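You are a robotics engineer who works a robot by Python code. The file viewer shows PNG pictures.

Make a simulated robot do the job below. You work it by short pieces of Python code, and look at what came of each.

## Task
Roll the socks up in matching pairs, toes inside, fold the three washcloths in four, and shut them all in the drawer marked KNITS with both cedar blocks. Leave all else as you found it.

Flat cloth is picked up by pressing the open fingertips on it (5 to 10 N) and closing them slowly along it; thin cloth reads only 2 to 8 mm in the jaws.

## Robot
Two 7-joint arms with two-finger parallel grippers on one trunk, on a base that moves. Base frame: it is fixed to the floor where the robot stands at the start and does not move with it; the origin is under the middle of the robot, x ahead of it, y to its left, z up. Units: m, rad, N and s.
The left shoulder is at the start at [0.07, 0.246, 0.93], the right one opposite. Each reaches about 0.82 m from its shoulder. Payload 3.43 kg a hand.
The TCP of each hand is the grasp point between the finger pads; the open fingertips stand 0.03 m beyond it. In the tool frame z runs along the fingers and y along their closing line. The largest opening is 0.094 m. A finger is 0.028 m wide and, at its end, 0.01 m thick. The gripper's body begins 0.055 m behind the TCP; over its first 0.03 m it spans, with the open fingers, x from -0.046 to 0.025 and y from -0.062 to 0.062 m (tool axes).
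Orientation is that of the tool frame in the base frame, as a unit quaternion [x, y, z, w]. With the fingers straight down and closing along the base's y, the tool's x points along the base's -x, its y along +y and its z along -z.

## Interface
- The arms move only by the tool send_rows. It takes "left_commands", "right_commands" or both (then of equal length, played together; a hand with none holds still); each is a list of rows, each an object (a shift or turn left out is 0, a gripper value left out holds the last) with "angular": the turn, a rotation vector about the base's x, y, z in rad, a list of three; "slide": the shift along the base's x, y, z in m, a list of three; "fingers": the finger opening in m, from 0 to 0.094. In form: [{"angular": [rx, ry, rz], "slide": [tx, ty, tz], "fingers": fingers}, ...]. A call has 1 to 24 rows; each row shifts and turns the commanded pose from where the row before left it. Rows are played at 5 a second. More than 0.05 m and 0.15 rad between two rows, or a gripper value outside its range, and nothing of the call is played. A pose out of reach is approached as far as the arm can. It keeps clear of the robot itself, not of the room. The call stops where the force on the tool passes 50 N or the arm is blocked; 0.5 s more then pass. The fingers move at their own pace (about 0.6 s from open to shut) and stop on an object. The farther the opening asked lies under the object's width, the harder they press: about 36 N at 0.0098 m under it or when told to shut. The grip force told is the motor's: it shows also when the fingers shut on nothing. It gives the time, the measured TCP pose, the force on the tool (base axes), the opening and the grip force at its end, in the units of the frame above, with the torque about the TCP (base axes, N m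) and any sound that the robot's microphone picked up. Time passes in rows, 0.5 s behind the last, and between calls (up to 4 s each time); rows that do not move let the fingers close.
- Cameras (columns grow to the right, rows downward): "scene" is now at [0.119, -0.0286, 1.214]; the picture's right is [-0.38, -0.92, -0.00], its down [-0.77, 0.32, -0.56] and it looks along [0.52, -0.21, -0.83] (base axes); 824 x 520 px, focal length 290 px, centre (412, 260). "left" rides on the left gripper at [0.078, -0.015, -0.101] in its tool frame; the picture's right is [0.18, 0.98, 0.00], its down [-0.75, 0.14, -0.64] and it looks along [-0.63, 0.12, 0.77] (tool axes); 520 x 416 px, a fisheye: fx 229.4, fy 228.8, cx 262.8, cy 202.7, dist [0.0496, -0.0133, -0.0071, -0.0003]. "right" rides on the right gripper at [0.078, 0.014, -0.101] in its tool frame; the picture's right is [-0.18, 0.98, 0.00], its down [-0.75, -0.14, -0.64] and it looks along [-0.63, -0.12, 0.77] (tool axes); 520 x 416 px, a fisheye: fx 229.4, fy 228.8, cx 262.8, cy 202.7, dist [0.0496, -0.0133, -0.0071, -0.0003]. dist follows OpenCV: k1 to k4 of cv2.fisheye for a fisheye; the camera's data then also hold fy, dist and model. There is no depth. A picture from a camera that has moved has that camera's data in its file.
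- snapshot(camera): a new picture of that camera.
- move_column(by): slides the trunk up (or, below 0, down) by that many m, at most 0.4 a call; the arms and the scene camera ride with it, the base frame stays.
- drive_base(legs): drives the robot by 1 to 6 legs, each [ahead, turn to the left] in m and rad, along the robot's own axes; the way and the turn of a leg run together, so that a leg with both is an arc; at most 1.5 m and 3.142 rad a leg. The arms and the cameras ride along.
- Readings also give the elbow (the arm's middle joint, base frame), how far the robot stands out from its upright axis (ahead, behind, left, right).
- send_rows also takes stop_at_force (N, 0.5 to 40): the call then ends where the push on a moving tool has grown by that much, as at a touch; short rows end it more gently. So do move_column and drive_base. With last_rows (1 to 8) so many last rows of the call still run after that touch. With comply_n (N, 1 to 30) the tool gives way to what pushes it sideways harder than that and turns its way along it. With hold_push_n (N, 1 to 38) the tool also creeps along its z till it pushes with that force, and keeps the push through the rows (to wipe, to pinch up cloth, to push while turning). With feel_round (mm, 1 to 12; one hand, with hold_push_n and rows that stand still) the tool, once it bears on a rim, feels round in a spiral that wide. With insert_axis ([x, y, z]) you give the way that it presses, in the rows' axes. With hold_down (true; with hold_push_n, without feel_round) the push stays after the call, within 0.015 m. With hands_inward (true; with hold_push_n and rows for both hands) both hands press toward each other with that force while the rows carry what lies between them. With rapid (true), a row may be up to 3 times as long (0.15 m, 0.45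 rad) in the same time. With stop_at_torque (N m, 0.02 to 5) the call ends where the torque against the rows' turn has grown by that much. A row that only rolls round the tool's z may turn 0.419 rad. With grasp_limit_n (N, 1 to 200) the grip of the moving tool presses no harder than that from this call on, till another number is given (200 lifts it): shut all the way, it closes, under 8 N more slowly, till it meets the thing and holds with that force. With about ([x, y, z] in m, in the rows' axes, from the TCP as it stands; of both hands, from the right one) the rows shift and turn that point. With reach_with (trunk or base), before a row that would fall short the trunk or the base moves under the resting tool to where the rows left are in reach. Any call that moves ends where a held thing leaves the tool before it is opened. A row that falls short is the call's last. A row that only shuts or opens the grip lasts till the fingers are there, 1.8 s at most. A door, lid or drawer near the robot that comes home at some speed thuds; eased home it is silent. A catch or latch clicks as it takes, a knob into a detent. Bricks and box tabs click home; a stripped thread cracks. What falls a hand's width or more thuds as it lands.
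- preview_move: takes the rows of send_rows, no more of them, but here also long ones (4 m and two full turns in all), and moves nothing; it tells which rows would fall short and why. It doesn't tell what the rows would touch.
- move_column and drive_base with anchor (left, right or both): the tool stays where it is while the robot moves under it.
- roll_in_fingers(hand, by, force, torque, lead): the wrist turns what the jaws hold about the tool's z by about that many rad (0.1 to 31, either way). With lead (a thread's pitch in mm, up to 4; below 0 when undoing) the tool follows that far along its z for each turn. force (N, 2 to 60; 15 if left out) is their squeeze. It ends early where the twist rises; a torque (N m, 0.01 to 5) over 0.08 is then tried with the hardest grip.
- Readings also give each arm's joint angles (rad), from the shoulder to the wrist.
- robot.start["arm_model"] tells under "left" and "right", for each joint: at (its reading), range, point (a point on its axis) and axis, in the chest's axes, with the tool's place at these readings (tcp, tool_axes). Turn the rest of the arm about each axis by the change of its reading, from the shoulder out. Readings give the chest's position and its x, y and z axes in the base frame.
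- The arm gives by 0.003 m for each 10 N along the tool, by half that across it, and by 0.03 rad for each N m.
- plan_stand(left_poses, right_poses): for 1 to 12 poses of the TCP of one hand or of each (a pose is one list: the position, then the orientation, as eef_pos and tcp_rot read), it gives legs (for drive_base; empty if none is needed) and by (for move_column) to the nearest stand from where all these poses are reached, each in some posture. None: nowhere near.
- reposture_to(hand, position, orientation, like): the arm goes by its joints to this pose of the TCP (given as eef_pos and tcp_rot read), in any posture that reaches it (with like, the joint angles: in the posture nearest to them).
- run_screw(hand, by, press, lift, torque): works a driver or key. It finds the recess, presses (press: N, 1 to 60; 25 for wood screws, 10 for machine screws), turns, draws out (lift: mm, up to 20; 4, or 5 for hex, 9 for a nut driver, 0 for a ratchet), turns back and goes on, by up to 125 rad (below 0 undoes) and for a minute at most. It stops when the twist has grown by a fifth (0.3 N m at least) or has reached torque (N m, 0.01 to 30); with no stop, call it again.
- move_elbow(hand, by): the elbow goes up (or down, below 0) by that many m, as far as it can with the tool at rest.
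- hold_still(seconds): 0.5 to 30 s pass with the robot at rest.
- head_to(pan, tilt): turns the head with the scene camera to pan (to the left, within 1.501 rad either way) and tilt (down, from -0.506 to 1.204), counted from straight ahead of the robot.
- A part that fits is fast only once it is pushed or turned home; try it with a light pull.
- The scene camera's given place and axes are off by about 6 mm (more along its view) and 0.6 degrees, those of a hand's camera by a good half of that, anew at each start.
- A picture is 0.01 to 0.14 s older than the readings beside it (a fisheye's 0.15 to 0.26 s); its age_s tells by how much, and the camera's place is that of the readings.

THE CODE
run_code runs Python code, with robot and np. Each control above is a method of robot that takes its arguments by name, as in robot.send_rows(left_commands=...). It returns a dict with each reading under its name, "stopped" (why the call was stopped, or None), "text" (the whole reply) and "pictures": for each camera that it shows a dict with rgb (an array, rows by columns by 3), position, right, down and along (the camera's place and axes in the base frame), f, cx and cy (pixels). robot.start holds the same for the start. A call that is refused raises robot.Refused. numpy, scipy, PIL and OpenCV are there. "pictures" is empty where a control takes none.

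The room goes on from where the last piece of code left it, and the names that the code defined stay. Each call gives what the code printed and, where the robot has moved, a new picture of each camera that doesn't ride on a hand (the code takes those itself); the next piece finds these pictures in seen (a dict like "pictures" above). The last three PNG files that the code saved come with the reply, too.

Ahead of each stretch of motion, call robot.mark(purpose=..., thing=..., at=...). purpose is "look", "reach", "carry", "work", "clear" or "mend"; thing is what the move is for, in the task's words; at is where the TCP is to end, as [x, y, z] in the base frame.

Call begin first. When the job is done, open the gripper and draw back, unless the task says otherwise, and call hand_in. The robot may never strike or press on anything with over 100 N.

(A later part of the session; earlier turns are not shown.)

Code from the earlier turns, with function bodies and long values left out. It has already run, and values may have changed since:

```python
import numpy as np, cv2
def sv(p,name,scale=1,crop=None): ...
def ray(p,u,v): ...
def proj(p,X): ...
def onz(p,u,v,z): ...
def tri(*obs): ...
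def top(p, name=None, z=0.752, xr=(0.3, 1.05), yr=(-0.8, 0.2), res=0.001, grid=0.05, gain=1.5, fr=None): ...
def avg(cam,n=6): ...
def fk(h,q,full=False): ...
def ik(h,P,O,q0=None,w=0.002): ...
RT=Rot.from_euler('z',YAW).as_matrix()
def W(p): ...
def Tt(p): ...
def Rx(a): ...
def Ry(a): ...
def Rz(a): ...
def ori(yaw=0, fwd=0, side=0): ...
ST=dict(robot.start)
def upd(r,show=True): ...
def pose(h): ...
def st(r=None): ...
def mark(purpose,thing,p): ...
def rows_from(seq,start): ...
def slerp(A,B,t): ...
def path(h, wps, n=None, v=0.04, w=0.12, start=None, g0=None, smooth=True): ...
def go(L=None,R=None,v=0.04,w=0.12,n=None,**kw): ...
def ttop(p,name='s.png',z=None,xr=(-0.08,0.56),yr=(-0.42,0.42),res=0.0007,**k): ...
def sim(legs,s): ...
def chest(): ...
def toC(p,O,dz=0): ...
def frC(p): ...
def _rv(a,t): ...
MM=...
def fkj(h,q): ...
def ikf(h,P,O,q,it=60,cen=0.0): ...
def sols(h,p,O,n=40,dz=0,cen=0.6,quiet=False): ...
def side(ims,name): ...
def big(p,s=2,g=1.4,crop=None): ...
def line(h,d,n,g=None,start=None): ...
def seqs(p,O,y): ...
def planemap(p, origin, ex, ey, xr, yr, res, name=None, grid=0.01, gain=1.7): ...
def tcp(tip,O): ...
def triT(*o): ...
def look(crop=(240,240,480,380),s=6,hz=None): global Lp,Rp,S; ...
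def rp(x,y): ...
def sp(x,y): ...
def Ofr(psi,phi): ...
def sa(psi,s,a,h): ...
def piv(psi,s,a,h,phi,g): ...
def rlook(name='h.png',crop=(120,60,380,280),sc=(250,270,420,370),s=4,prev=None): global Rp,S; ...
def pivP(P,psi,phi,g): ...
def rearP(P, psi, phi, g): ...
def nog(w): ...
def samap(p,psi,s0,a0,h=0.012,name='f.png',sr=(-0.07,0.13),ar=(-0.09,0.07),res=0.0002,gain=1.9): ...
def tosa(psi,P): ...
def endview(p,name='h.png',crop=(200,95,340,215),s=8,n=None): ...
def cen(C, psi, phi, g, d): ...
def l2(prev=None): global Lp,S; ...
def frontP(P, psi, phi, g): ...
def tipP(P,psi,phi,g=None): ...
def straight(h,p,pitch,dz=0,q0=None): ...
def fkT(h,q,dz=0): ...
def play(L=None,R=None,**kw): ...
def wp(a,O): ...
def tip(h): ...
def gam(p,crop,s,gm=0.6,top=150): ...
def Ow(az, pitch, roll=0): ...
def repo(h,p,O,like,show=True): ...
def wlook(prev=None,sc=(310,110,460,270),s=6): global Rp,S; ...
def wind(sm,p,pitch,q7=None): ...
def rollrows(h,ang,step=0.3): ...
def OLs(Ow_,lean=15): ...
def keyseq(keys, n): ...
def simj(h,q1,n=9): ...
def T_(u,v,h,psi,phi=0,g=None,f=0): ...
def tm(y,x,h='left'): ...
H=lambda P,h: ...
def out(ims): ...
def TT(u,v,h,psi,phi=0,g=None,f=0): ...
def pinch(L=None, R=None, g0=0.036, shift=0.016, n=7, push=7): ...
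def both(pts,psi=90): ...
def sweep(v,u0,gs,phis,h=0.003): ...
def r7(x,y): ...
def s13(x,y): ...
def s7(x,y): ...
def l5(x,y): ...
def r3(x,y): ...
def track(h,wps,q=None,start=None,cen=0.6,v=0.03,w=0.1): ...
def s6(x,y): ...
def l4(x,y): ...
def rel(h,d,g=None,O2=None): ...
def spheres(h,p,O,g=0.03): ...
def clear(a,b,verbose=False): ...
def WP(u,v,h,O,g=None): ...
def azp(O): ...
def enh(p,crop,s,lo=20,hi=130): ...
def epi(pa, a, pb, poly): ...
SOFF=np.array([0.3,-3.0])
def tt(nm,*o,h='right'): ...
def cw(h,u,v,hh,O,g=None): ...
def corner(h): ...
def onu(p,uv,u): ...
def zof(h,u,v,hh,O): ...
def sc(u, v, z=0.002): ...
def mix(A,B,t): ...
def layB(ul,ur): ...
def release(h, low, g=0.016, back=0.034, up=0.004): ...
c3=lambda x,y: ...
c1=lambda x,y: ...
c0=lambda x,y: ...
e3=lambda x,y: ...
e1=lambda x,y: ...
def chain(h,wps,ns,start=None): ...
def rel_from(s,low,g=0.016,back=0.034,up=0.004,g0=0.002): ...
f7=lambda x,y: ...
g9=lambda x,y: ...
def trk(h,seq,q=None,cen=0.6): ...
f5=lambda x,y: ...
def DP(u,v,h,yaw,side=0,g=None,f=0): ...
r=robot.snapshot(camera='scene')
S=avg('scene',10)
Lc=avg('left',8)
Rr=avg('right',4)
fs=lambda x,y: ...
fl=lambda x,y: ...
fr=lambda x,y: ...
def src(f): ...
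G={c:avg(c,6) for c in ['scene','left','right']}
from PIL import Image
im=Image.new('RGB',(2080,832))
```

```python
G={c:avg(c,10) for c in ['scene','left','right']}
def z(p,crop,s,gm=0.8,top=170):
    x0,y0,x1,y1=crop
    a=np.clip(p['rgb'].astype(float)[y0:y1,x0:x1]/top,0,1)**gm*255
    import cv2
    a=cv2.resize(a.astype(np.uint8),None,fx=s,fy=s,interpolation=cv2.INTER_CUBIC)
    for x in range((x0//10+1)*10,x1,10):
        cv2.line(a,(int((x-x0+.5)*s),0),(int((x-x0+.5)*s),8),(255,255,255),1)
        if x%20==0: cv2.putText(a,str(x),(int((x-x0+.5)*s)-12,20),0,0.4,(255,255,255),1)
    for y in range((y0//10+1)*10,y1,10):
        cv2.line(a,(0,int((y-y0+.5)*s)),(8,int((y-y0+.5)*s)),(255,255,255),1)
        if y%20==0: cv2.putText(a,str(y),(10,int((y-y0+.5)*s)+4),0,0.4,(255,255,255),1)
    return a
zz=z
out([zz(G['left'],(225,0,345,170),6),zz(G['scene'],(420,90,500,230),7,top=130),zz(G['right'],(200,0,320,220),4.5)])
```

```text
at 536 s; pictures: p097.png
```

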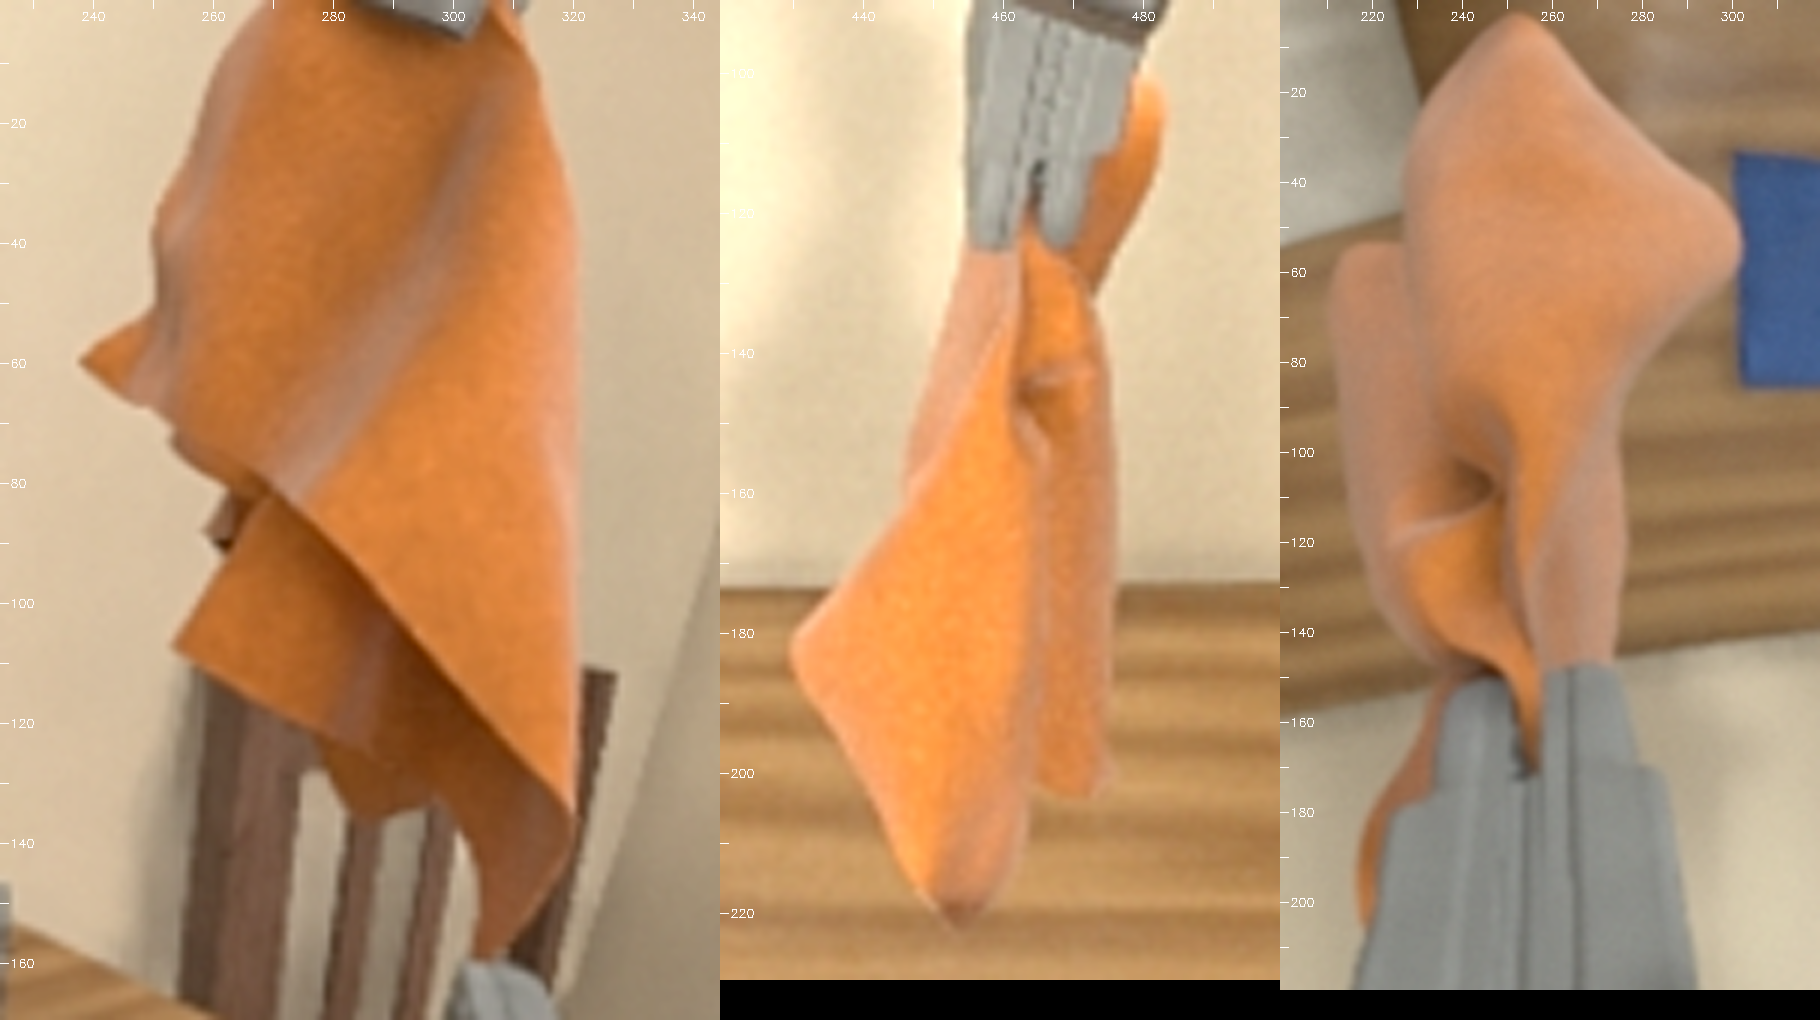

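```python
G0=dict(G); R0=(tip('right').copy(),pose('right')[1].copy())
tR=tip('right'); print(tR)
O1=ori(88,0,0); O1=Ry(-15)@O1 if False else O1
# keep the fingers' direction, roll about them
O1=pose('right')[1]@Rz(-88)
print(O1.round(2))
seqR=path('right',[(tcp(tR,O1),O1,None)],n=16)
print(trk('right',seqR))
print(play(R=seqR,preview=True))
```

```text
[ 0.17160467 -0.04941535  1.14612123]
[[-0.03 -0.97  0.26]
 [-1.    0.03 -0.  ]
 [-0.01 -0.26 -0.97]]
(np.float64(3.8432791282704127e-07), np.float64(0.31266964740844827), np.float64(0.3891362003491541), array([ 2.22380794,  0.40109684,  1.33048262,  1.36642217, -0.58948971,
       -1.90760874, -0.00929162]), array([[-0.16828815, -0.22940299,  1.37273116],
       [-0.14491518, -0.26202431,  1.35115875],
       [-0.12886838, -0.27883767,  1.33242318],
       [-0.11837675, -0.28755363,  1.31857481],
       [-0.11157079, -0.29223737,  1.30891169],
       [-0.10715936, -0.29485236,  1.30235525],
       [-0.10430622, -0.29636089,  1.29798917],
       [-0.10246709, -0.29725412,  1.29512197],
       [-0.10128559, -0.29779338,  1.29325851],
       [-0.10052871, -0.29812327,  1.29205645],
       [-0.1000448 , -0.29832663,  1.29128511],
       [-0.0997358 , -0.29845236,  1.29079197],
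       [-0.09953857, -0.29852999,  1.29047749],
       [-0.09941269, -0.29857767,  1.2902773 ],
       [-0.09933231, -0.29860667,  1.29015007],
       [-0.09994549, -0.29834659,  1.29113775]]))
every row is in reach
{'stopped': None, 'text': 'every row is in reach', 'every row is in reach': '', 'pictures': {}}
at 536 s; pictures: scene
```

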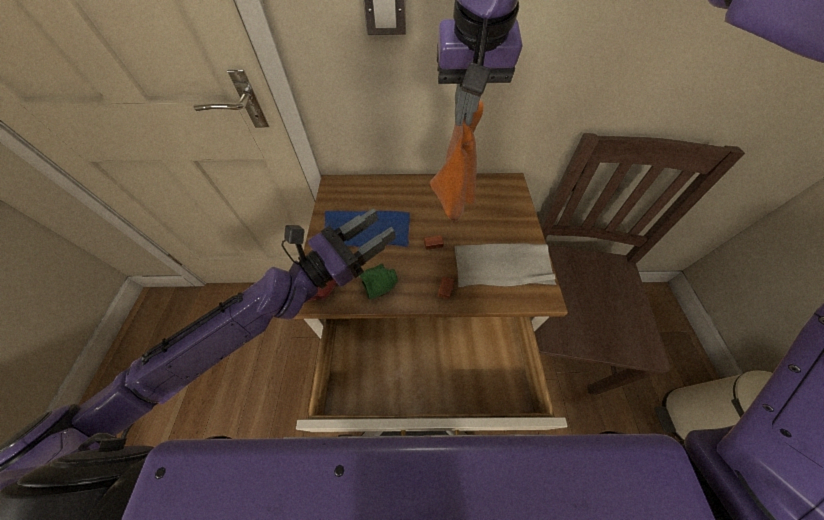

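```python
O1=Rz(85)@pose('right')[1]
tN=tR+np.array([0.0,-0.02,0.0])
seqR=path('right',[(tcp(tN,O1),O1,None)],n=16)
print(trk('right',seqR)[:4])
print(play(R=seqR,preview=True)['text'])
mark('mend','orange washcloth',tcp(tN,O1))
play(R=seqR)
G={c:avg(c,10) for c in ['scene','left','right']}
out([zz(G['left'],(200,0,380,190),5),zz(G['scene'],(420,90,520,230),7,top=130),zz(G['right'],(170,0,330,220),4.5)])
```

```text
(np.float64(3.7976402864773653e-07), np.float64(0.30991139882936647), np.float64(0.38258708669264296), array([ 2.1668905 ,  0.46942554,  1.3112343 ,  1.19854012, -0.27283608,
       -1.94507416, -0.1254415 ]))
every row is in reach
every row is in reach
["right joints allow a turn about the tool's z of: [3.84, -3.665]"]
  L [0.066  0.1087 0.9932] z [ 0.61 -0.79  0.1 ] y [-0.79 -0.61  0.  ] gap 0.047 gF 0.1 F [-1.2, 0.4, -0.8] q [ 0.17  0.98  2.52  2.28 -0.24  0.    1.11]
  R [ 0.1707 -0.0769  1.175 ] z [ 0.03  0.26 -0.97] y [-1.    0.08 -0.  ] gap 0.0023 gF 16.0 F [-0.6, 0.7, -1.1] q [ 2.5   0.27  0.7   1.2   0.15 -1.68 -0.5 ]
at 540 s; pictures: scene, p098.png
```

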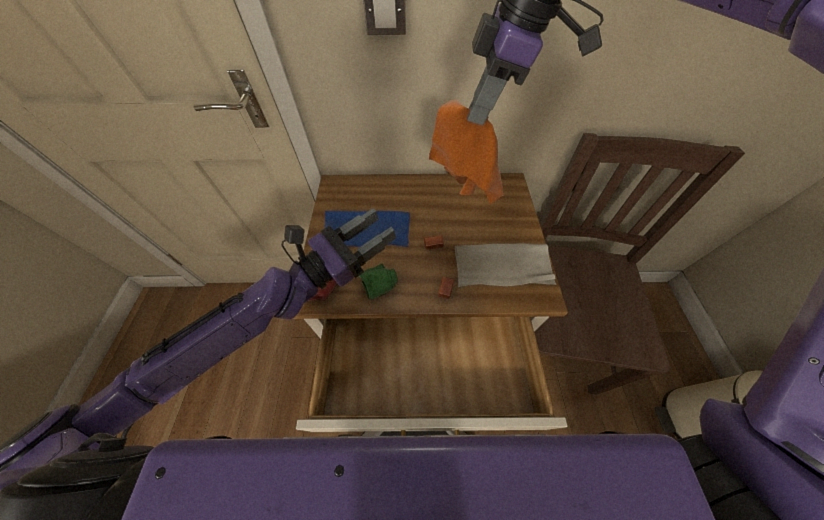

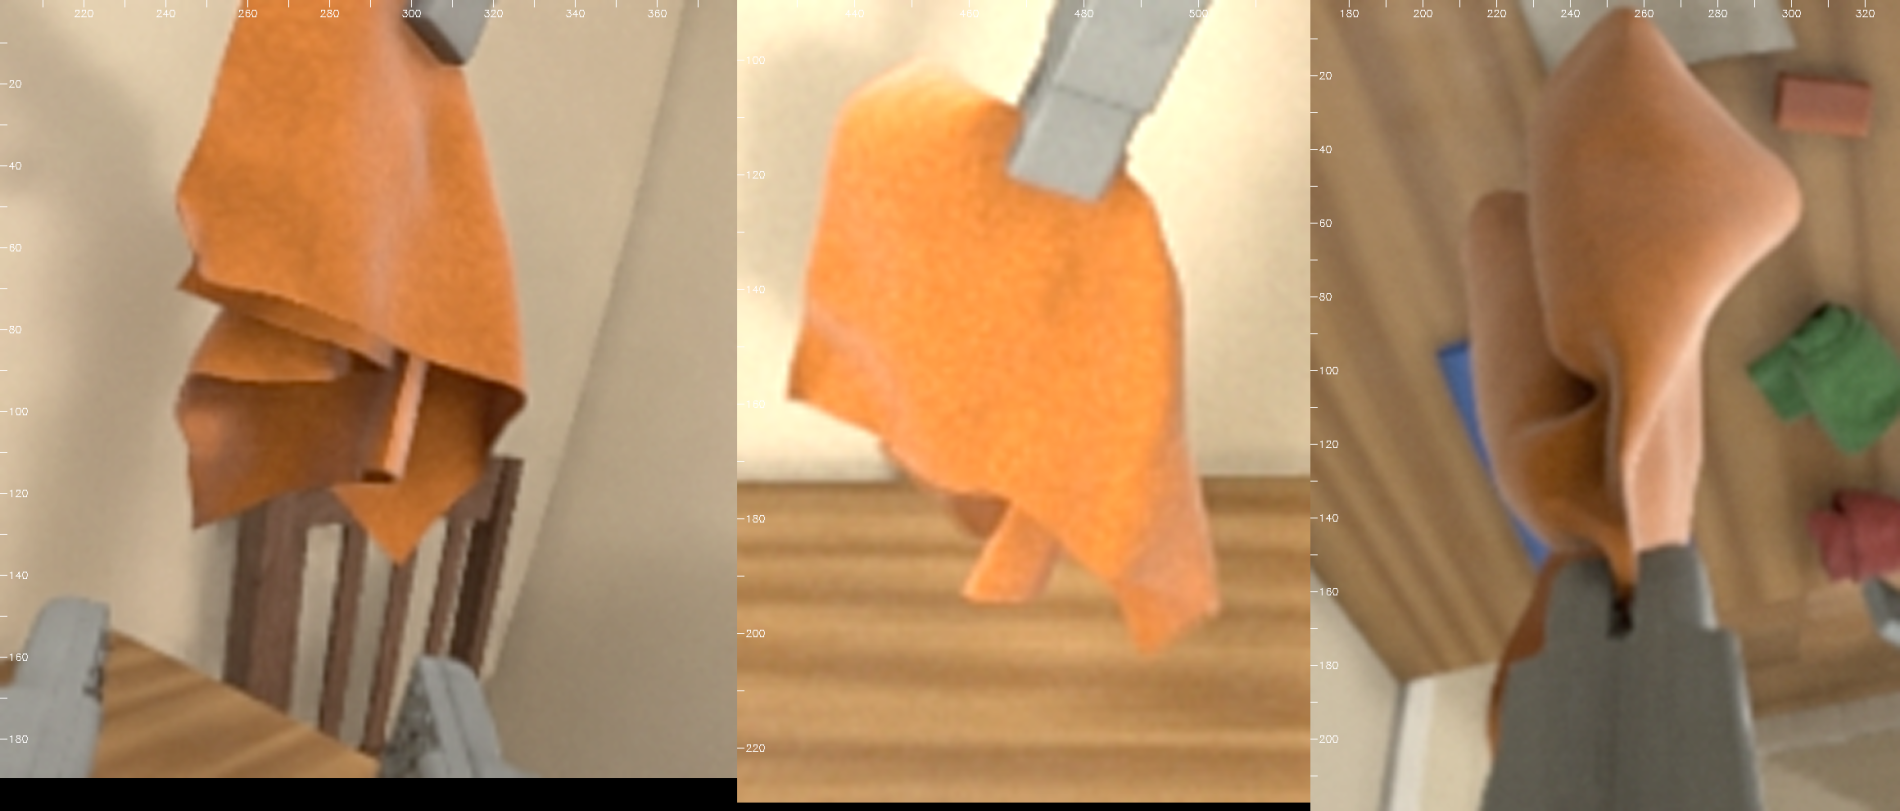

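```python
print(G['scene'].keys(), SOFF)
RT_=RT
def moved(p,A,B):
    # camera p as seen when the cloth was at pose A, re-expressed for the cloth at pose B (table frame tips & orientation)
    M=B[1]@A[1].T
    q=dict(p)
    pos=B[0]+M@(Tt(np.array(p['position']))-A[0]); q['position']=W(pos)
    for k in ['right','down','along']:
        q[k]=RT_@(M@(RT_.T@np.array(p[k])))
    return q
R1=(tip('right').copy(),pose('right')[1].copy())
L0=moved(G0['left'],R0,R1); S0=moved(G0['scene'],R0,R1)
def so(u,v): return (u+SOFF[0],v+SOFF[1])
print('low',triT((G['left'],297,137.3),(G['scene'],*so(491,204))))
print('low',triT((G['left'],297,137.3),(S0,*so(453.5,221.5))))
print('low',triT((G['left'],297,137.3),(G['right'],256,3)))
print('flute',triT((G['left'],328,97),(G['scene'],*so(466,176))))
print('e1',triT((G['left'],319,112),(G['scene'],*so(485,190))))
print('pairF',triT((G['left'],248,66),(G['scene'],*so(429,159))))
print('pair2',triT((G['left'],243,70),(G['scene'],*so(429,159))))
print('tube',triT((G['left'],293,117),(G['scene'],*so(459,194))))
print('far',triT((G['left'],247,128),(L0,285,136)))
```

```text
dict_keys(['position', 'right', 'down', 'along', 'f', 'cx', 'cy', 'age_s', 'rgb']) [ 0.3 -3. ]
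low (array([ 0.1674, -0.1355,  0.9571]), [0.0004, 0.0004])
low (array([ 0.1655, -0.1264,  0.9606]), [0.0027, 0.0027])
low (array([ 0.1593, -0.1409,  0.9558]), [0.0093, 0.0093])
flute (array([ 0.1209, -0.0646,  1.0519]), [0.0164, 0.0164])
e1 (array([ 0.136 , -0.1062,  1.0177]), [0.0069, 0.0069])
pairF (array([1.8330e-01, 5.0000e-04, 1.0574e+00]), [0.0021, 0.0021])
pair2 (array([ 0.1899, -0.    ,  1.0521]), [0.0022, 0.0022])
tube (array([ 0.1461, -0.059 ,  1.0047]), [0.0019, 0.0019])
far (array([ 0.2247, -0.0735,  0.9614]), [0.0003, 0.0003])
at 540 s; pictures: none, as the robot has not moved
```

```python
out([zz(G['left'],(270,85,340,145),12),zz(G['scene'],(455,165,515,210),14,top=130)])
C=np.array([0.1674,-0.1355,0.9571])
def edge_dir(o1,o2):
    ns=[]
    for p,a,b in (o1,o2):
        da=ray(p,*a)[1]; db=ray(p,*b)[1]
        ns.append(np.cross(da,db))
    d=RT.T@np.cross(ns[0],ns[1]); d/=np.linalg.norm(d)
    ang=np.degrees(np.arccos(abs(ns[0]@ns[1])/np.linalg.norm(ns[0])/np.linalg.norm(ns[1])))
    return (d if d[2]>0 else -d).round(2),round(ang)
eA=edge_dir((G['left'],(297,137.3),(315,117)),(G['scene'],so(491,204),so(486,193)))
eB=edge_dir((G['left'],(297,137.3),(282,120)),(G['scene'],so(491,204),so(503,196)))
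print(eA,eB,eA[0]@eB[0],np.cross(eA[0],eB[0]))
```

```text
(array([-0.5 ,  0.35,  0.79]), 84) (array([-0.65,  0.76,  0.07]), 80) 0.6463 [-0.5759 -0.4785 -0.1525]
at 540 s; pictures: p099.png
```

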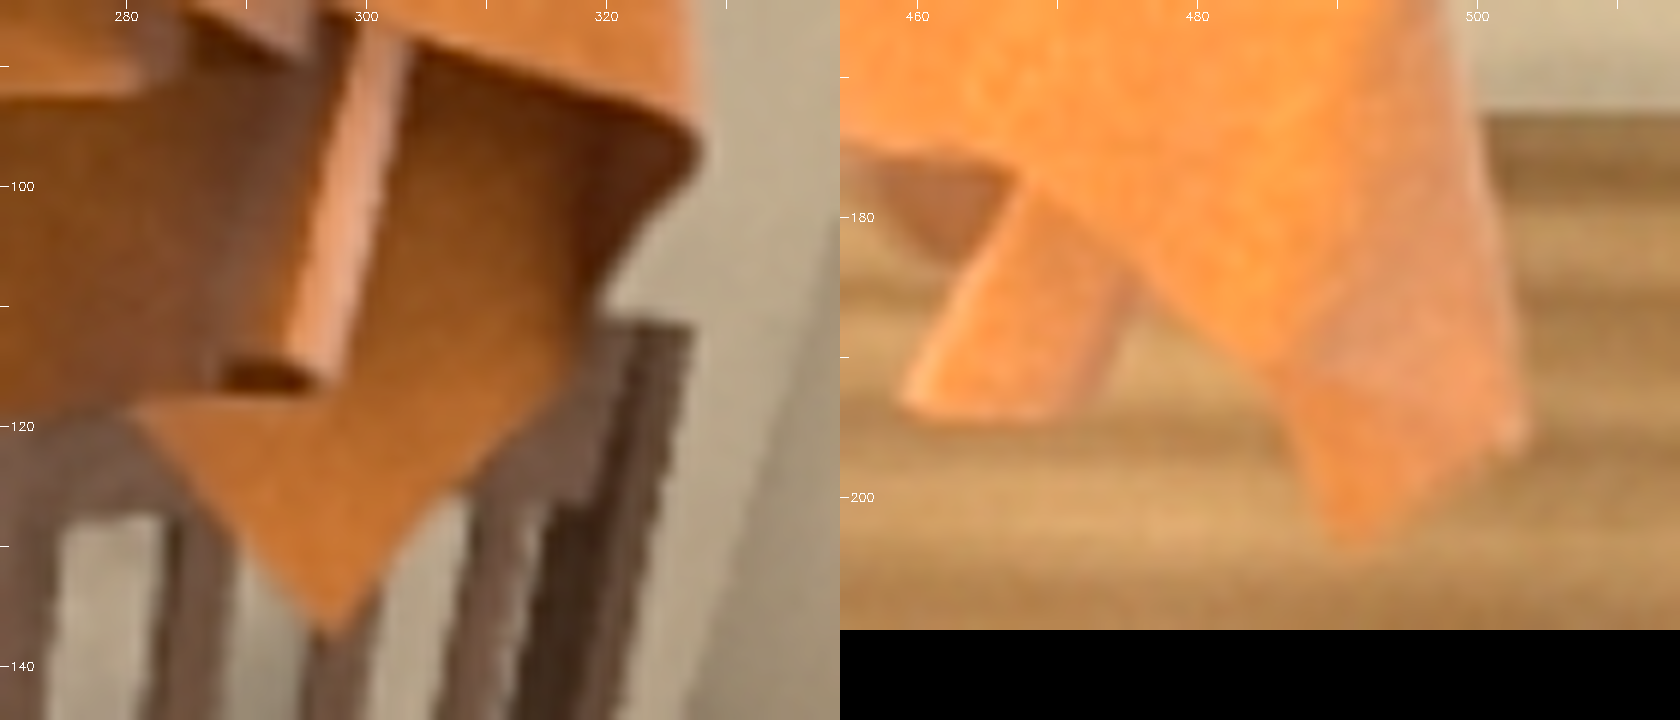

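```python
eA=edge_dir((G['left'],(297,137.3),(315,117)),(G['scene'],so(491,204.5),so(503,196)))
eB=edge_dir((G['left'],(297,137.3),(282,120)),(G['scene'],so(491,204.5),so(486,193)))
print(eA,eB,eA[0]@eB[0],np.cross(eA[0],eB[0]))
print(triT((G['left'],318,112),(G['scene'],*so(503,196))))
print(triT((G['left'],328,97),(G['scene'],*so(487,191))))
print(triT((G['left'],328,97),(S0,*so(430,183))))
print(triT((G['left'],328,97),(G['right'],302,54)))
for nm,p in [('L0',L0),('S0',S0),('R',G['right'])]:
    print(nm,[proj(p,W(C+0.03*e)).round(0) for e in (np.zeros(3),eA[0],eB[0])])
```

```text
(array([-0.36, -0.26,  0.89]), 21) (array([0.67, 0.44, 0.6 ]), 47) 0.17839999999999995 [-0.5476  0.8123  0.0158]
(array([ 0.1453, -0.1442,  1.0055]), [0.0021, 0.0021])
(array([ 0.1226, -0.103 ,  1.0374]), [0.0002, 0.0002])
(array([ 0.1197, -0.094 ,  1.0382]), [0.0002, 0.0002])
(array([ 0.1215, -0.0972,  1.0379]), [0.0008, 0.0008])
L0 [array([308., 163.]), array([317., 147.]), array([308., 143.])]
S0 [array([454., 224.]), array([451., 218.]), array([464., 212.])]
R [array([244.,  14.]), array([251.,   8.]), array([230.,  32.])]
at 540 s; pictures: none, as the robot has not moved
```

```python
out([zz(G['left'],(235,80,305,140),12),zz(G0['left'],(245,90,315,150),12)])
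C2=np.array([0.2247,-0.0735,0.9614])
for pa in [(243.5,100),(246.5,115),(262,123),(280,118),(288,116),(297,116)]:
    o,d=ray(G['left'],*pa)[:2]
    print(pa,[proj(L0,o+d*t).round(0).tolist() for t in (0.22,0.25,0.28,0.31,0.34)])
print(np.linalg.norm(W(C2)-G['left']['position']))
```

```text
(243.5, 100) [[203.0, 81.0], [223.0, 87.0], [243.0, 92.0], [262.0, 99.0], [281.0, 105.0]]
(246.5, 115) [[199.0, 90.0], [219.0, 97.0], [239.0, 104.0], [258.0, 111.0], [277.0, 119.0]]
(262, 123) [[196.0, 95.0], [217.0, 103.0], [237.0, 111.0], [257.0, 119.0], [277.0, 127.0]]
(280, 118) [[195.0, 91.0], [217.0, 98.0], [239.0, 106.0], [260.0, 115.0], [282.0, 124.0]]
(288, 116) [[194.0, 89.0], [216.0, 96.0], [239.0, 104.0], [262.0, 113.0], [284.0, 122.0]]
(297, 116) [[192.0, 88.0], [215.0, 95.0], [238.0, 104.0], [262.0, 113.0], [285.0, 122.0]]
0.3634042858327559
at 540 s; pictures: p100.png
```

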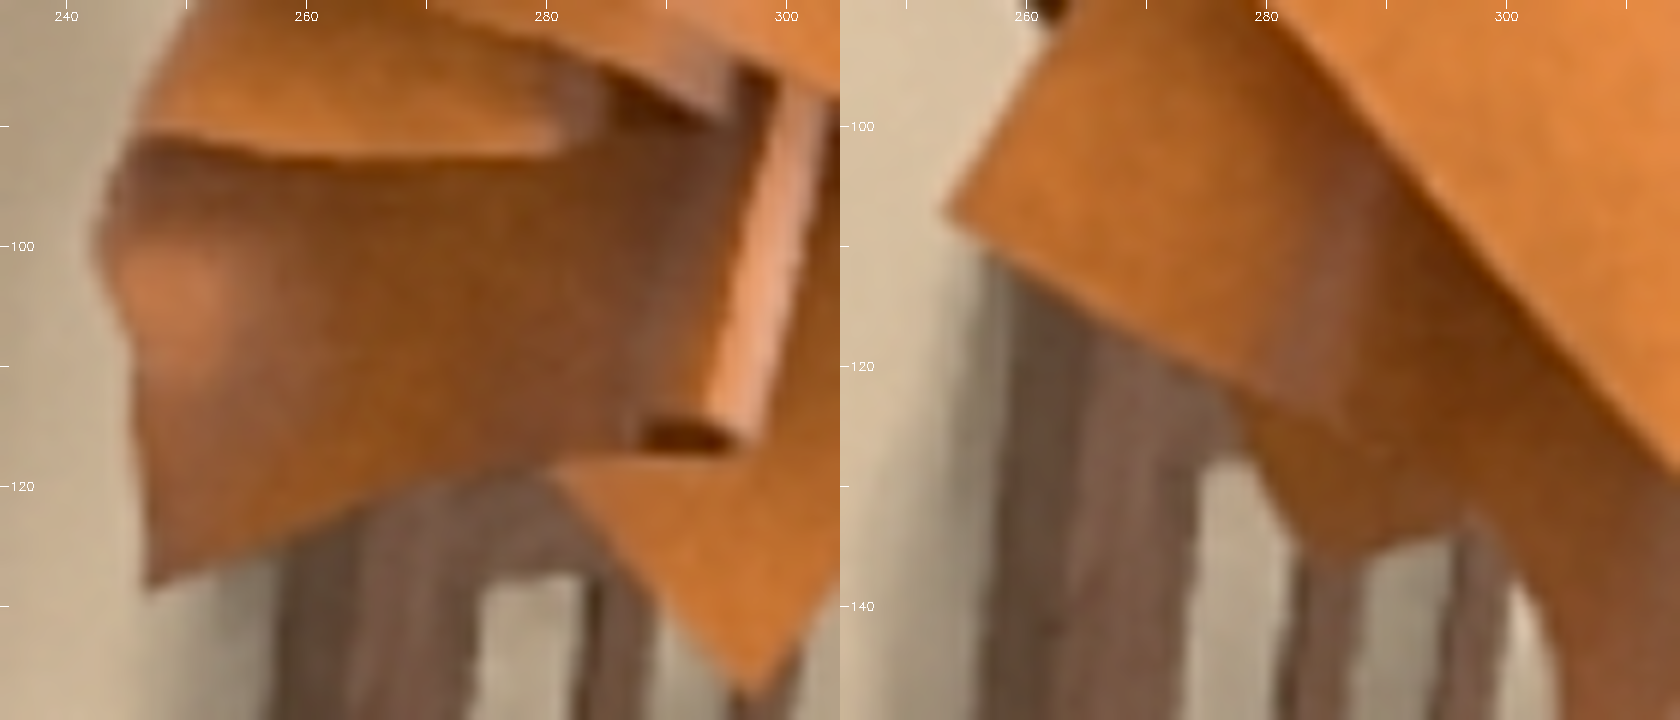

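```python
for a,b in [((278,124),(297,132)),((297,132),(278,124))]:
    e1_=edge_dir((G['left'],(247,128.5),(245,108)),(L0,(284.5,136.5),a))
    e2_=edge_dir((G['left'],(247,128.5),(265,121.5)),(L0,(284.5,136.5),b))
    n=np.cross(e1_[0],e2_[0]); print(e1_,e2_,round(e1_[0]@e2_[0],2),n.round(2))
print(triT((G['left'],247,128.5),(L0,284.5,136.5)))
print('cam',Tt(np.array(G['left']['position'])),Tt(np.array(L0['position'])))
print(MM['left'] if 'left' in MM else MM)
```

```text
(array([-0.25,  0.58,  0.77]), 76) (array([-0.58, -0.65,  0.49]), 43) 0.15 [ 0.78 -0.32  0.5 ]
(array([ 0.68, -0.59,  0.44]), 79) (array([-0.83, -0.04,  0.56]), 47) -0.29 [-0.31 -0.75 -0.52]
(array([ 0.2242, -0.0731,  0.9606]), [0.0002, 0.0002])
cam [0.01153472 0.2038108  1.06      ] [-0.09492029 -0.20576181  1.05953227]
{'a': array([[ 0.00000000e+00, -9.99999995e-01,  9.99999995e-05],
       [-5.44900471e-01,  1.00000087e-04,  8.38500725e-01],
       [-7.83004980e-01, -3.57802276e-01, -5.08803236e-01],
       [ 4.14498180e-01,  3.09798640e-01, -8.55696244e-01],
       [-2.61396574e-01,  9.41187666e-01,  2.14097194e-01],
       [ 6.31088571e-01,  5.92989261e-01,  5.00090943e-01],
       [ 0.00000000e+00,  9.99999995e-05,  9.99999995e-01]]), 'p': array([[6.990e-02, 1.772e-01, 1.000e-04],
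       [6.990e-02, 2.464e-01, 0.000e+00],
       [1.379e-01, 2.775e-01, 4.420e-02],
       [3.104e-01, 3.239e-01, 1.446e-01],
       [3.642e-01, 2.271e-01, 1.356e-01],
       [4.236e-01, 1.310e-02, 8.690e-02],
       [4.236e-01, 1.310e-02, 3.190e-02]]), 'q': array([ 2.14693,  0.36582,  1.23255,  1.81427,  1.59087,  1.61879,
       -2.32425]), 'lo': array([-1.15192, -0.40143, -2.56563,  0.03491, -2.86234, -2.86234,
       -3.00197]), 'hi': array([2.96706, 2.56563, 2.56563, 2.51327, 2.86234, 2.86234, 3.00197]), 't': array([ 0.4236,  0.013 , -0.1031]), 'O': array([[-1.e+00, -6.e-04,  0.e+00],
       [-6.e-04,  1.e+00, -1.e-04],
       [ 0.e+00, -1.e-04, -1.e+00]])}
at 540 s; pictures: none, as the robot has not moved
```

```python
OR2=Rz(-85)@pose('right')[1]; tR2=np.array([0.19,-0.04,1.18])
Cn=tR2+Rz(-85)@(C-tip('right')); print(Cn)
for az in (-45,-51,-58):
  for pit in (22,30):
    Og=Ow(az,pit)
    tg=Cn+0.018*Og[:,2]+0.008*Og[:,0]
    pre=tg-0.07*Og[:,2]
    s=chain('left',[(tcp(pre,Og),Og,0.03),(tcp(tg,Og),Og,0.03)],[10,5])
    r=trk('left',s); 
    hang=TT(0.17,0.03,0.41,165)
    s2=chain('left',[hang],[20],start=s[-1])
    r2=trk('left',s2,q=r[3])
    print(az,pit,np.round(r[:3],3),r[3].round(2),'|',np.round(r2[:3],3),r2[3].round(2))
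print(play(L=s,preview=True)['text'])
```

```text
[ 0.12358922 -0.04167107  0.99108263]
-45 22 [0.    0.15  0.286] [1.65 0.57 1.33 2.06 0.12 0.8  1.21] | [0.    0.277 0.194] [ 2.2  -0.12  1.15  0.61  1.47  2.31 -0.41]
-45 30 [0.    0.149 0.345] [1.76 0.53 1.31 2.02 0.43 0.81 1.06] | [0.    0.277 0.18 ] [ 2.2  -0.12  1.15  0.61  1.47  2.31 -0.41]
-51 22 [0.    0.177 0.285] [1.69 0.6  1.3  2.03 0.21 0.62 1.2 ] | [0.    0.276 0.194] [ 2.2  -0.13  1.15  0.61  1.47  2.31 -0.41]
-51 30 [0.    0.172 0.331] [1.81 0.54 1.26 1.99 0.55 0.63 1.01] | [0.    0.276 0.18 ] [ 2.2  -0.13  1.15  0.61  1.47  2.31 -0.41]
-58 22 [0.    0.193 0.276] [1.76 0.61 1.23 1.99 0.32 0.39 1.21] | [0.    0.276 0.243] [ 2.2  -0.13  1.15  0.61  1.48  2.31 -0.41]
-58 30 [0.    0.198 0.315] [1.91 0.53 1.14 1.95 0.73 0.4  0.95] | [0.    0.276 0.18 ] [ 2.2  -0.13  1.15  0.61  1.47  2.31 -0.41]
every row is in reach
every row is in reach
at 540 s; pictures: scene
```

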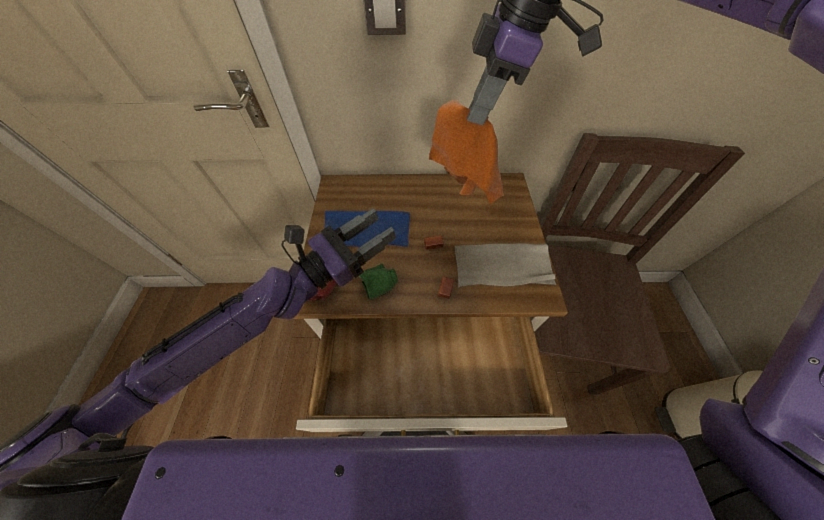

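```python
for az in (-45,-51):
  for pit in (-20,-28):
    Og=Ow(az,pit)
    tg=Cn+0.018*Og[:,2]+0.008*Og[:,0]
    pre=tg-0.07*Og[:,2]
    s=chain('left',[(tcp(pre,Og),Og,0.03),(tcp(tg,Og),Og,0.03)],[10,5])
    hang=TT(0.17,0.03,0.41,165)
    s2=chain('left',[hang],[20],start=s[-1])
    for cen in (0.6,0.05):
        r=trk('left',s,cen=cen); r2=trk('left',s2,q=r[3],cen=cen)
        print(az,pit,cen,np.round(r[:3],3),r[3].round(2),r[4][-1].round(2),'|',np.round(r2[:3],3),r2[3].round(2))
    print(play(L=s,preview=True)['text'], 'wrist',(tg-0.22*Og[:,2]).round(3))
print(ST['left_elbow'] if 'left_elbow' in ST else [k for k in ST])
```

```text
-45 -20 0.6 [0.    0.045 0.148] [ 0.18  0.19  2.44  1.9  -0.04 -0.03  0.33] [-0.25  0.32  0.85] | [0.    0.151 0.287] [ 2.2  -0.12  1.16  0.61  1.47  2.31 -0.41]
-45 -20 0.05 [0.    0.036 0.07 ] [ 0.17  0.18  2.45  1.9  -0.49 -0.03  0.77] [-0.25  0.31  0.85] | [0.    0.199 0.265] [ 2.1  -0.1   1.46  0.61  1.07  2.45 -0.46]
every row is in reach
every row is in reach wrist [-0.013  0.094  0.93 ]
-45 -28 0.6 [0.    0.02  0.326] [ 0.82  0.51  1.72  1.8   1.77 -0.86 -0.54] [-0.13  0.4   0.95] | [0.499 0.    1.297] [ 1.39 -0.4   2.57  0.79  2.86 -2.86 -1.87]
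-45 -28 0.05 [0.003 0.    0.086] [ 0.13  0.11  2.48  1.8  -0.11 -0.28  0.45] [-0.26  0.29  0.84] | [0.    0.097 0.277] [ 2.07 -0.09  1.55  0.61  0.93  2.51 -0.49]
every row is in reach
every row is in reach wrist [-0.005  0.087  0.903]
-51 -20 0.6 [0.    0.055 0.203] [ 0.43  0.42  2.21  1.87  1.23 -0.2  -0.55] [-0.19  0.38  0.89] | [0.    0.108 0.475] [ 2.2  -0.12  1.15  0.61  1.47  2.31 -0.41]
-51 -20 0.05 [0.    0.055 0.058] [ 0.27  0.28  2.39  1.87 -0.3  -0.09  0.78] [-0.23  0.34  0.86] | [0.    0.235 0.264] [ 2.12 -0.1   1.39  0.61  1.16  2.42 -0.44]
every row is in reach
every row is in reach wrist [0.002 0.108 0.93 ]
-51 -28 0.6 [0.    0.036 0.304] [ 0.91  0.54  1.64  1.78  1.69 -0.85 -0.35] [-0.11  0.41  0.97] | [0.088 0.    0.661] [ 2.21 -0.13  1.13  0.61  1.5   2.3  -0.41]
-51 -28 0.05 [0.    0.019 0.079] [ 0.23  0.21  2.43  1.78 -0.02 -0.33  0.55] [-0.24  0.32  0.85] | [0.    0.154 0.277] [ 2.09 -0.1   1.48  0.61  1.04  2.46 -0.46]
every row is in reach
every row is in reach wrist [0.009 0.1   0.903]
[0.108, 0.187, 0.958]
at 540 s; pictures: scene
```

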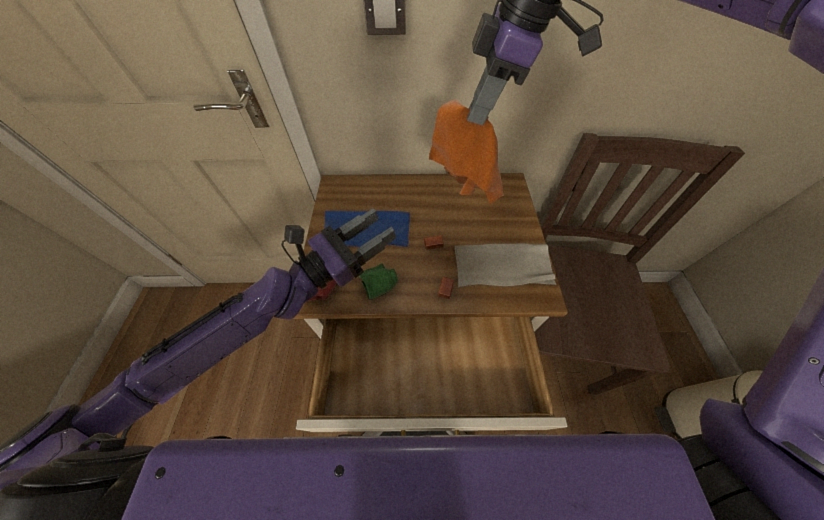

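```python
OR2=Rz(-81)@pose('right')[1]; tR2=np.array([0.19,-0.04,1.18])
Cn=tR2+Rz(-81)@(C-tip('right')); print(Cn)
Og=Ow(-47,-25)
tg=Cn+0.018*Og[:,2]+0.008*Og[:,0]; pre=tg-0.065*Og[:,2]
sR=path('right',[(tcp(tR2,OR2),OR2,None)],n=16)
sL=path('left',[(tcp(pre,Og),Og,0.034)],n=16)
print(clear(sL,sR,True))
print(play(L=sL,R=sR,preview=True)['text'])
mark('mend','orange washcloth',tcp(pre,Og))
play(L=sL,R=sR)
G={c:avg(c,10) for c in ['scene','left','right']}
out([zz(G['left'],(180,20,360,210),5),zz(G['scene'],(400,120,500,250),7,top=130),zz(G['right'],(190,0,350,220),4.5)])
```

```text
[ 0.12386756 -0.04629958  0.99108263]
[[0.213 0.246 0.    0.131 0.457 0.242]
 [0.21  0.243 0.    0.119 0.459 0.241]
 [0.207 0.241 0.    0.107 0.461 0.24 ]
 [0.205 0.239 0.    0.096 0.464 0.239]
 [0.204 0.237 0.    0.086 0.466 0.237]
 [0.203 0.235 0.    0.077 0.468 0.235]
 [0.202 0.234 0.    0.069 0.47  0.233]
 [0.201 0.233 0.    0.062 0.473 0.231]
 [0.2   0.233 0.    0.057 0.475 0.229]
 [0.2   0.233 0.    0.053 0.477 0.226]
 [0.2   0.234 0.    0.052 0.479 0.224]
 [0.201 0.235 0.    0.055 0.482 0.221]
 [0.202 0.236 0.    0.071 0.484 0.218]
 [0.204 0.237 0.    0.083 0.486 0.216]
 [0.206 0.239 0.    0.077 0.488 0.213]
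 [0.207 0.24  0.    0.074 0.489 0.212]]
min gap 0.200  ik err 0.0000  low L 0.052 R 0.457  umax 0.242 [ 0.7   0.68  1.73  1.96  1.67 -0.82 -0.51] [ 2.29  0.28  1.25  1.16 -0.46 -1.92  1.35]
[[2.12557701e-01 2.46410271e-01 4.93177136e-08 1.30614269e-01
  4.56844620e-01 2.42036567e-01]
 [2.09612612e-01 2.43395361e-01 3.14419781e-08 1.18588821e-01
  4.59110129e-01 2.41206888e-01]
 [2.07181782e-01 2.40765634e-01 1.97146780e-08 1.07019268e-01
  4.61375637e-01 2.40099298e-01]
 [2.05273534e-01 2.38525779e-01 1.24786727e-08 9.60390559e-02
  4.63641145e-01 2.38730446e-01]
 [2.03891252e-01 2.36678797e-01 8.10568061e-09 8.58355329e-02
  4.65906654e-01 2.37119298e-01]
 [2.03033228e-01 2.35225965e-01 5.45362611e-09 7.66137050e-02
  4.68172162e-01 2.35286974e-01]
 [2.01788760e-01 2.34166845e-01 3.81734426e-09 6.85561387e-02
  4.70437670e-01 2.33256554e-01]
 [2.00542610e-01 2.33499321e-01 2.78092104e-09 6.18090179e-02
  4.72703179e-01 2.31052879e-01]
 [1.99830257e-01 2.33219687e-01 5.48401830e-09 5.65139794e-02
  4.74968687e-01 2.28702325e-01]
 [1.99643638e-01 2.33322762e-01 1.52594775e-08 5.29103328e-02
  4.77234195e-01 2.26232574e-01]
 [1.99969971e-01 2.33802043e-01 5.51854114e-08 5.16274782e-02
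  4.79499704e-01 2.23672366e-01]
 [2.00792215e-01 2.34649877e-01 3.07088594e-07 5.48476284e-02
  4.81765212e-01 2.21051242e-01]
 [2.02089672e-01 2.35857654e-01 1.59920187e-06 7.12640803e-02
  4.83885714e-01 2.18399286e-01]
 [2.03838691e-01 2.37416003e-01 3.75203812e-07 8.30308085e-02
  4.85902101e-01 2.15746854e-01]
 [2.06013415e-01 2.39314993e-01 6.00529243e-08 7.73297340e-02
  4.88059363e-01 2.13124306e-01]
 [2.07251923e-01 2.40389019e-01 1.63207949e-08 7.44940119e-02
  4.88509147e-01 2.11833661e-01]]
every row is in reach
every row is in reach
["left joints allow a turn about the tool's z of: [3.665, -3.491]", "right joints allow a turn about the tool's z of: [1.396, -5.061]"]
  L [0.0749 0.0067 0.9665] z [ 0.62 -0.66  0.42] y [-0.73 -0.68  0.  ] gap 0.0351 gF 0.1 F [-3.0, -0.5, -1.1] q [-0.05  0.21  2.56  1.96 -0.41 -0.32  0.78]
  R [ 0.1821 -0.0411  1.2093] z [ 0.26  0.02 -0.97] y [-0.08  1.   -0.  ] gap 0.0023 gF 15.0 F [-0.4, 0.5, -0.3] q [ 2.7  -0.12  0.37  1.16  0.31 -1.53  0.77]
at 545 s; pictures: scene, p101.png
```

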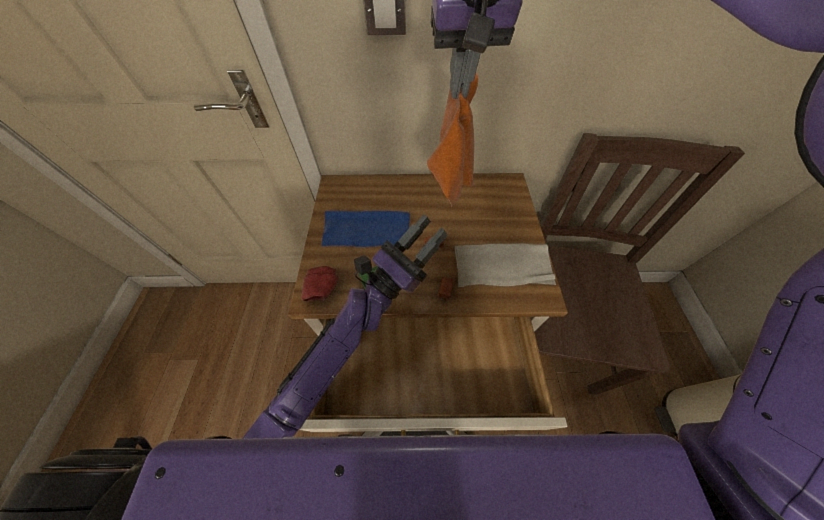

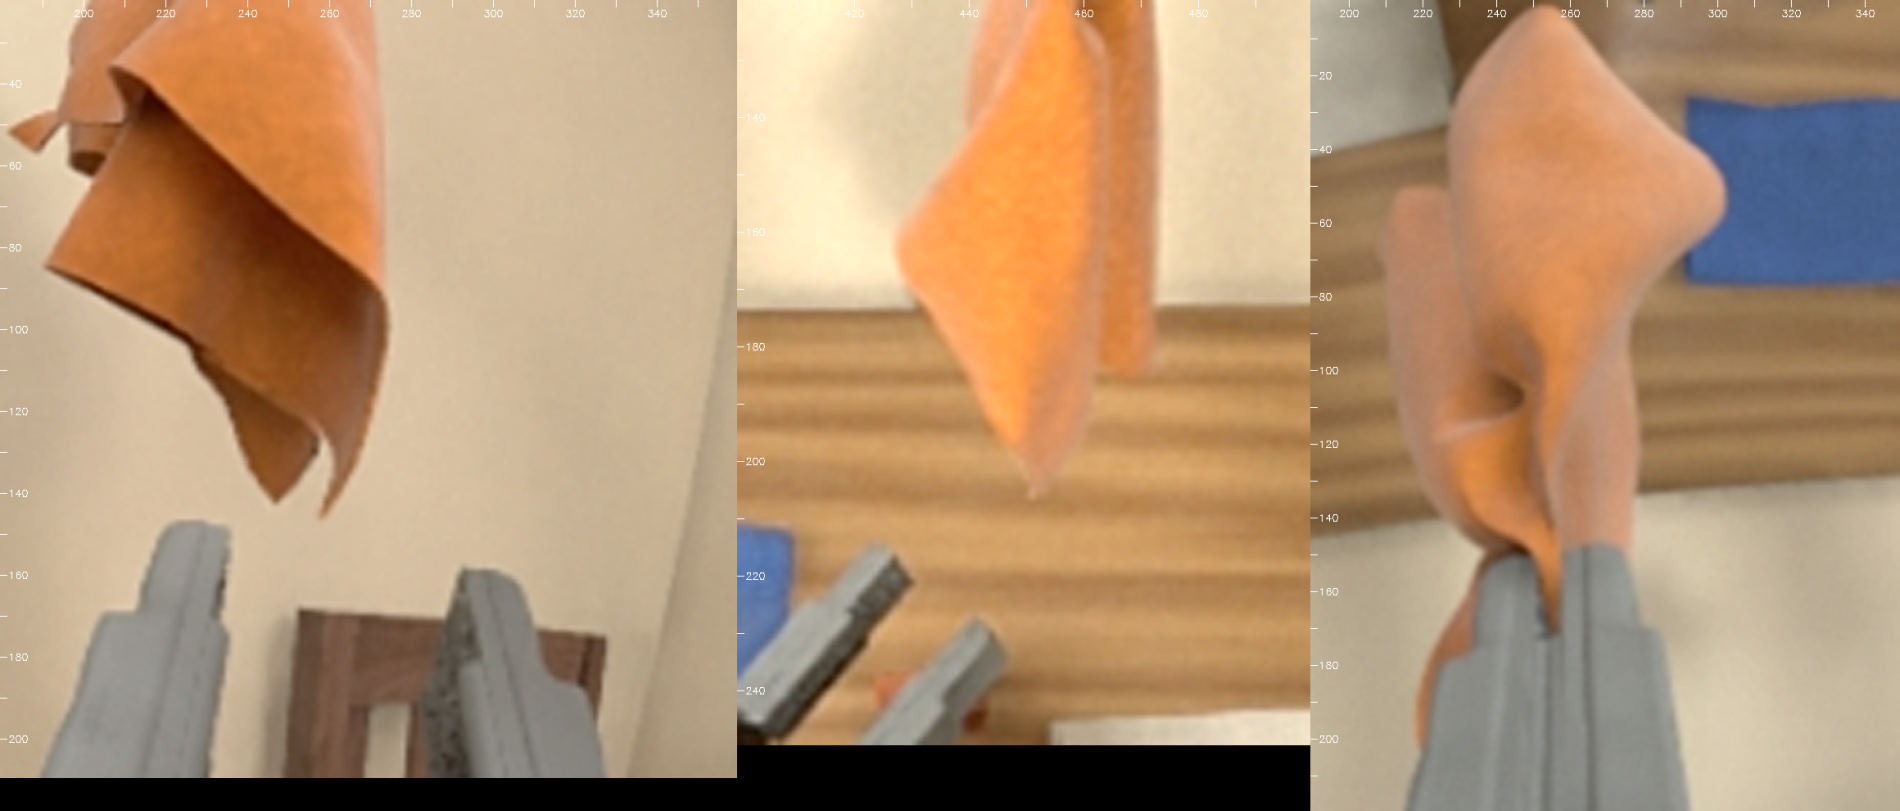

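```python
tt('C',(G['left'],258.5,145.5),(G['scene'],*so(451,206)),h='left')
tt('C2',(G['left'],247,142.5),(G['scene'],*so(472,184)),h='left')
tt('flute',(G['left'],207,36),(G['scene'],*so(427,163)),h='left')
print(Tt(np.array(ST['left_elbow'])))
```

```text
Traceback (most recent call last):
  File "code252", line 1, in <module>
    tt('C',(G['left'],258.5,145.5),(G['scene'],*so(451,206)),h='left')
    ~~^^^^^^^^^^^^^^^^^^^^^^^^^^^^^^^^^^^^^^^^^^^^^^^^^^^^^^^^^^^^^^^^
  File "code177", line 4, in tt
    X,e=triT(*o); print(nm,X,e,'dist %.3f'%np.linalg.norm(X-G),'tool',(pose(h)[1].T@(X-tip(h))).round(3)); return X
                                                          ~^~
TypeError: unsupported operand type(s) for -: 'float' and 'dict'
at 545 s; pictures: none, as the robot has not moved
```

```python
def tt(nm,*o,h='left'):
    X,e=triT(*o); oth='right' if h=='left' else 'left'
    print(nm,X,e,'from other tip %.3f'%np.linalg.norm(X-tip(oth)),'tool',(pose(h)[1].T@(X-tip(h))).round(3)); return X
Cc=tt('C',(G['left'],258.5,145.5),(G['scene'],*so(451,206)))
tt('C2',(G['left'],247,142.5),(G['scene'],*so(472,184)))
tt('flute',(G['left'],207,36),(G['scene'],*so(427,163)))
print(Tt(np.array(ST['left_elbow'])))
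Ol=pose('left')[1]
for d in [(0,0,0.04),(0,0,0.065),(0.02,0,0.04),(0.02,0,0.065),(0,0,0)]:
    print(d,proj(G['left'],W(tip('left')+Ol@np.array(d))).round(0))
```

```text
C [ 0.1267 -0.0434  0.9933] [0.0009, 0.0009] from other tip 0.197 tool [-0.006 -0.004  0.047]
C2 [ 0.1858 -0.0916  0.9946] [0.002, 0.002] from other tip 0.193 tool [-0.037 -0.014  0.116]
flute [0.1541 0.0071 1.0744] [0.0005, 0.0005] from other tip 0.121 tool [ 0.075 -0.058  0.065]
[-0.313236    0.32655085  0.841     ]
(0, 0, 0.04) [263. 142.]
(0, 0, 0.065) [263. 131.]
(0.02, 0, 0.04) [268. 119.]
(0.02, 0, 0.065) [267. 110.]
(0, 0, 0) [263. 168.]
at 545 s; pictures: none, as the robot has not moved
```

```python
w=rel('left',(0.002,-0.002,0.066),0.03)
sL=path('left',[w],n=7)
mark('mend','orange washcloth',w[0])
play(L=sL,show=False)
G={c:avg(c,4) for c in ['scene','left']}
a1=zz(G['left'],(180,60,360,230),5)
sL=line('left',(0,0,0),1,g=0.0)
play(L=sL)
G={c:avg(c,6) for c in ['scene','left']}
out([a1,zz(G['left'],(180,60,360,230),5),zz(G['scene'],(410,140,490,250),7,top=130)])
```

```text
["left joints allow a turn about the tool's z of: [4.014, -3.491]"]
  L [ 0.1164 -0.0357  0.996 ] z [ 0.62 -0.66  0.43] y [-0.73 -0.68  0.  ] gap 0.002 gF 35.7 F [-2.5, 0.4, -0.3] q [ 0.15  0.11  2.49  1.82 -0.43 -0.21  0.77]
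  R [ 0.1822 -0.0409  1.2091] z [ 0.26  0.02 -0.97] y [-0.08  1.   -0.  ] gap 0.0023 gF 15.0 F [-0.6, 0.6, -0.5] q [ 2.7  -0.12  0.37  1.16  0.31 -1.53  0.77]
at 548 s; pictures: scene, p102.png
```

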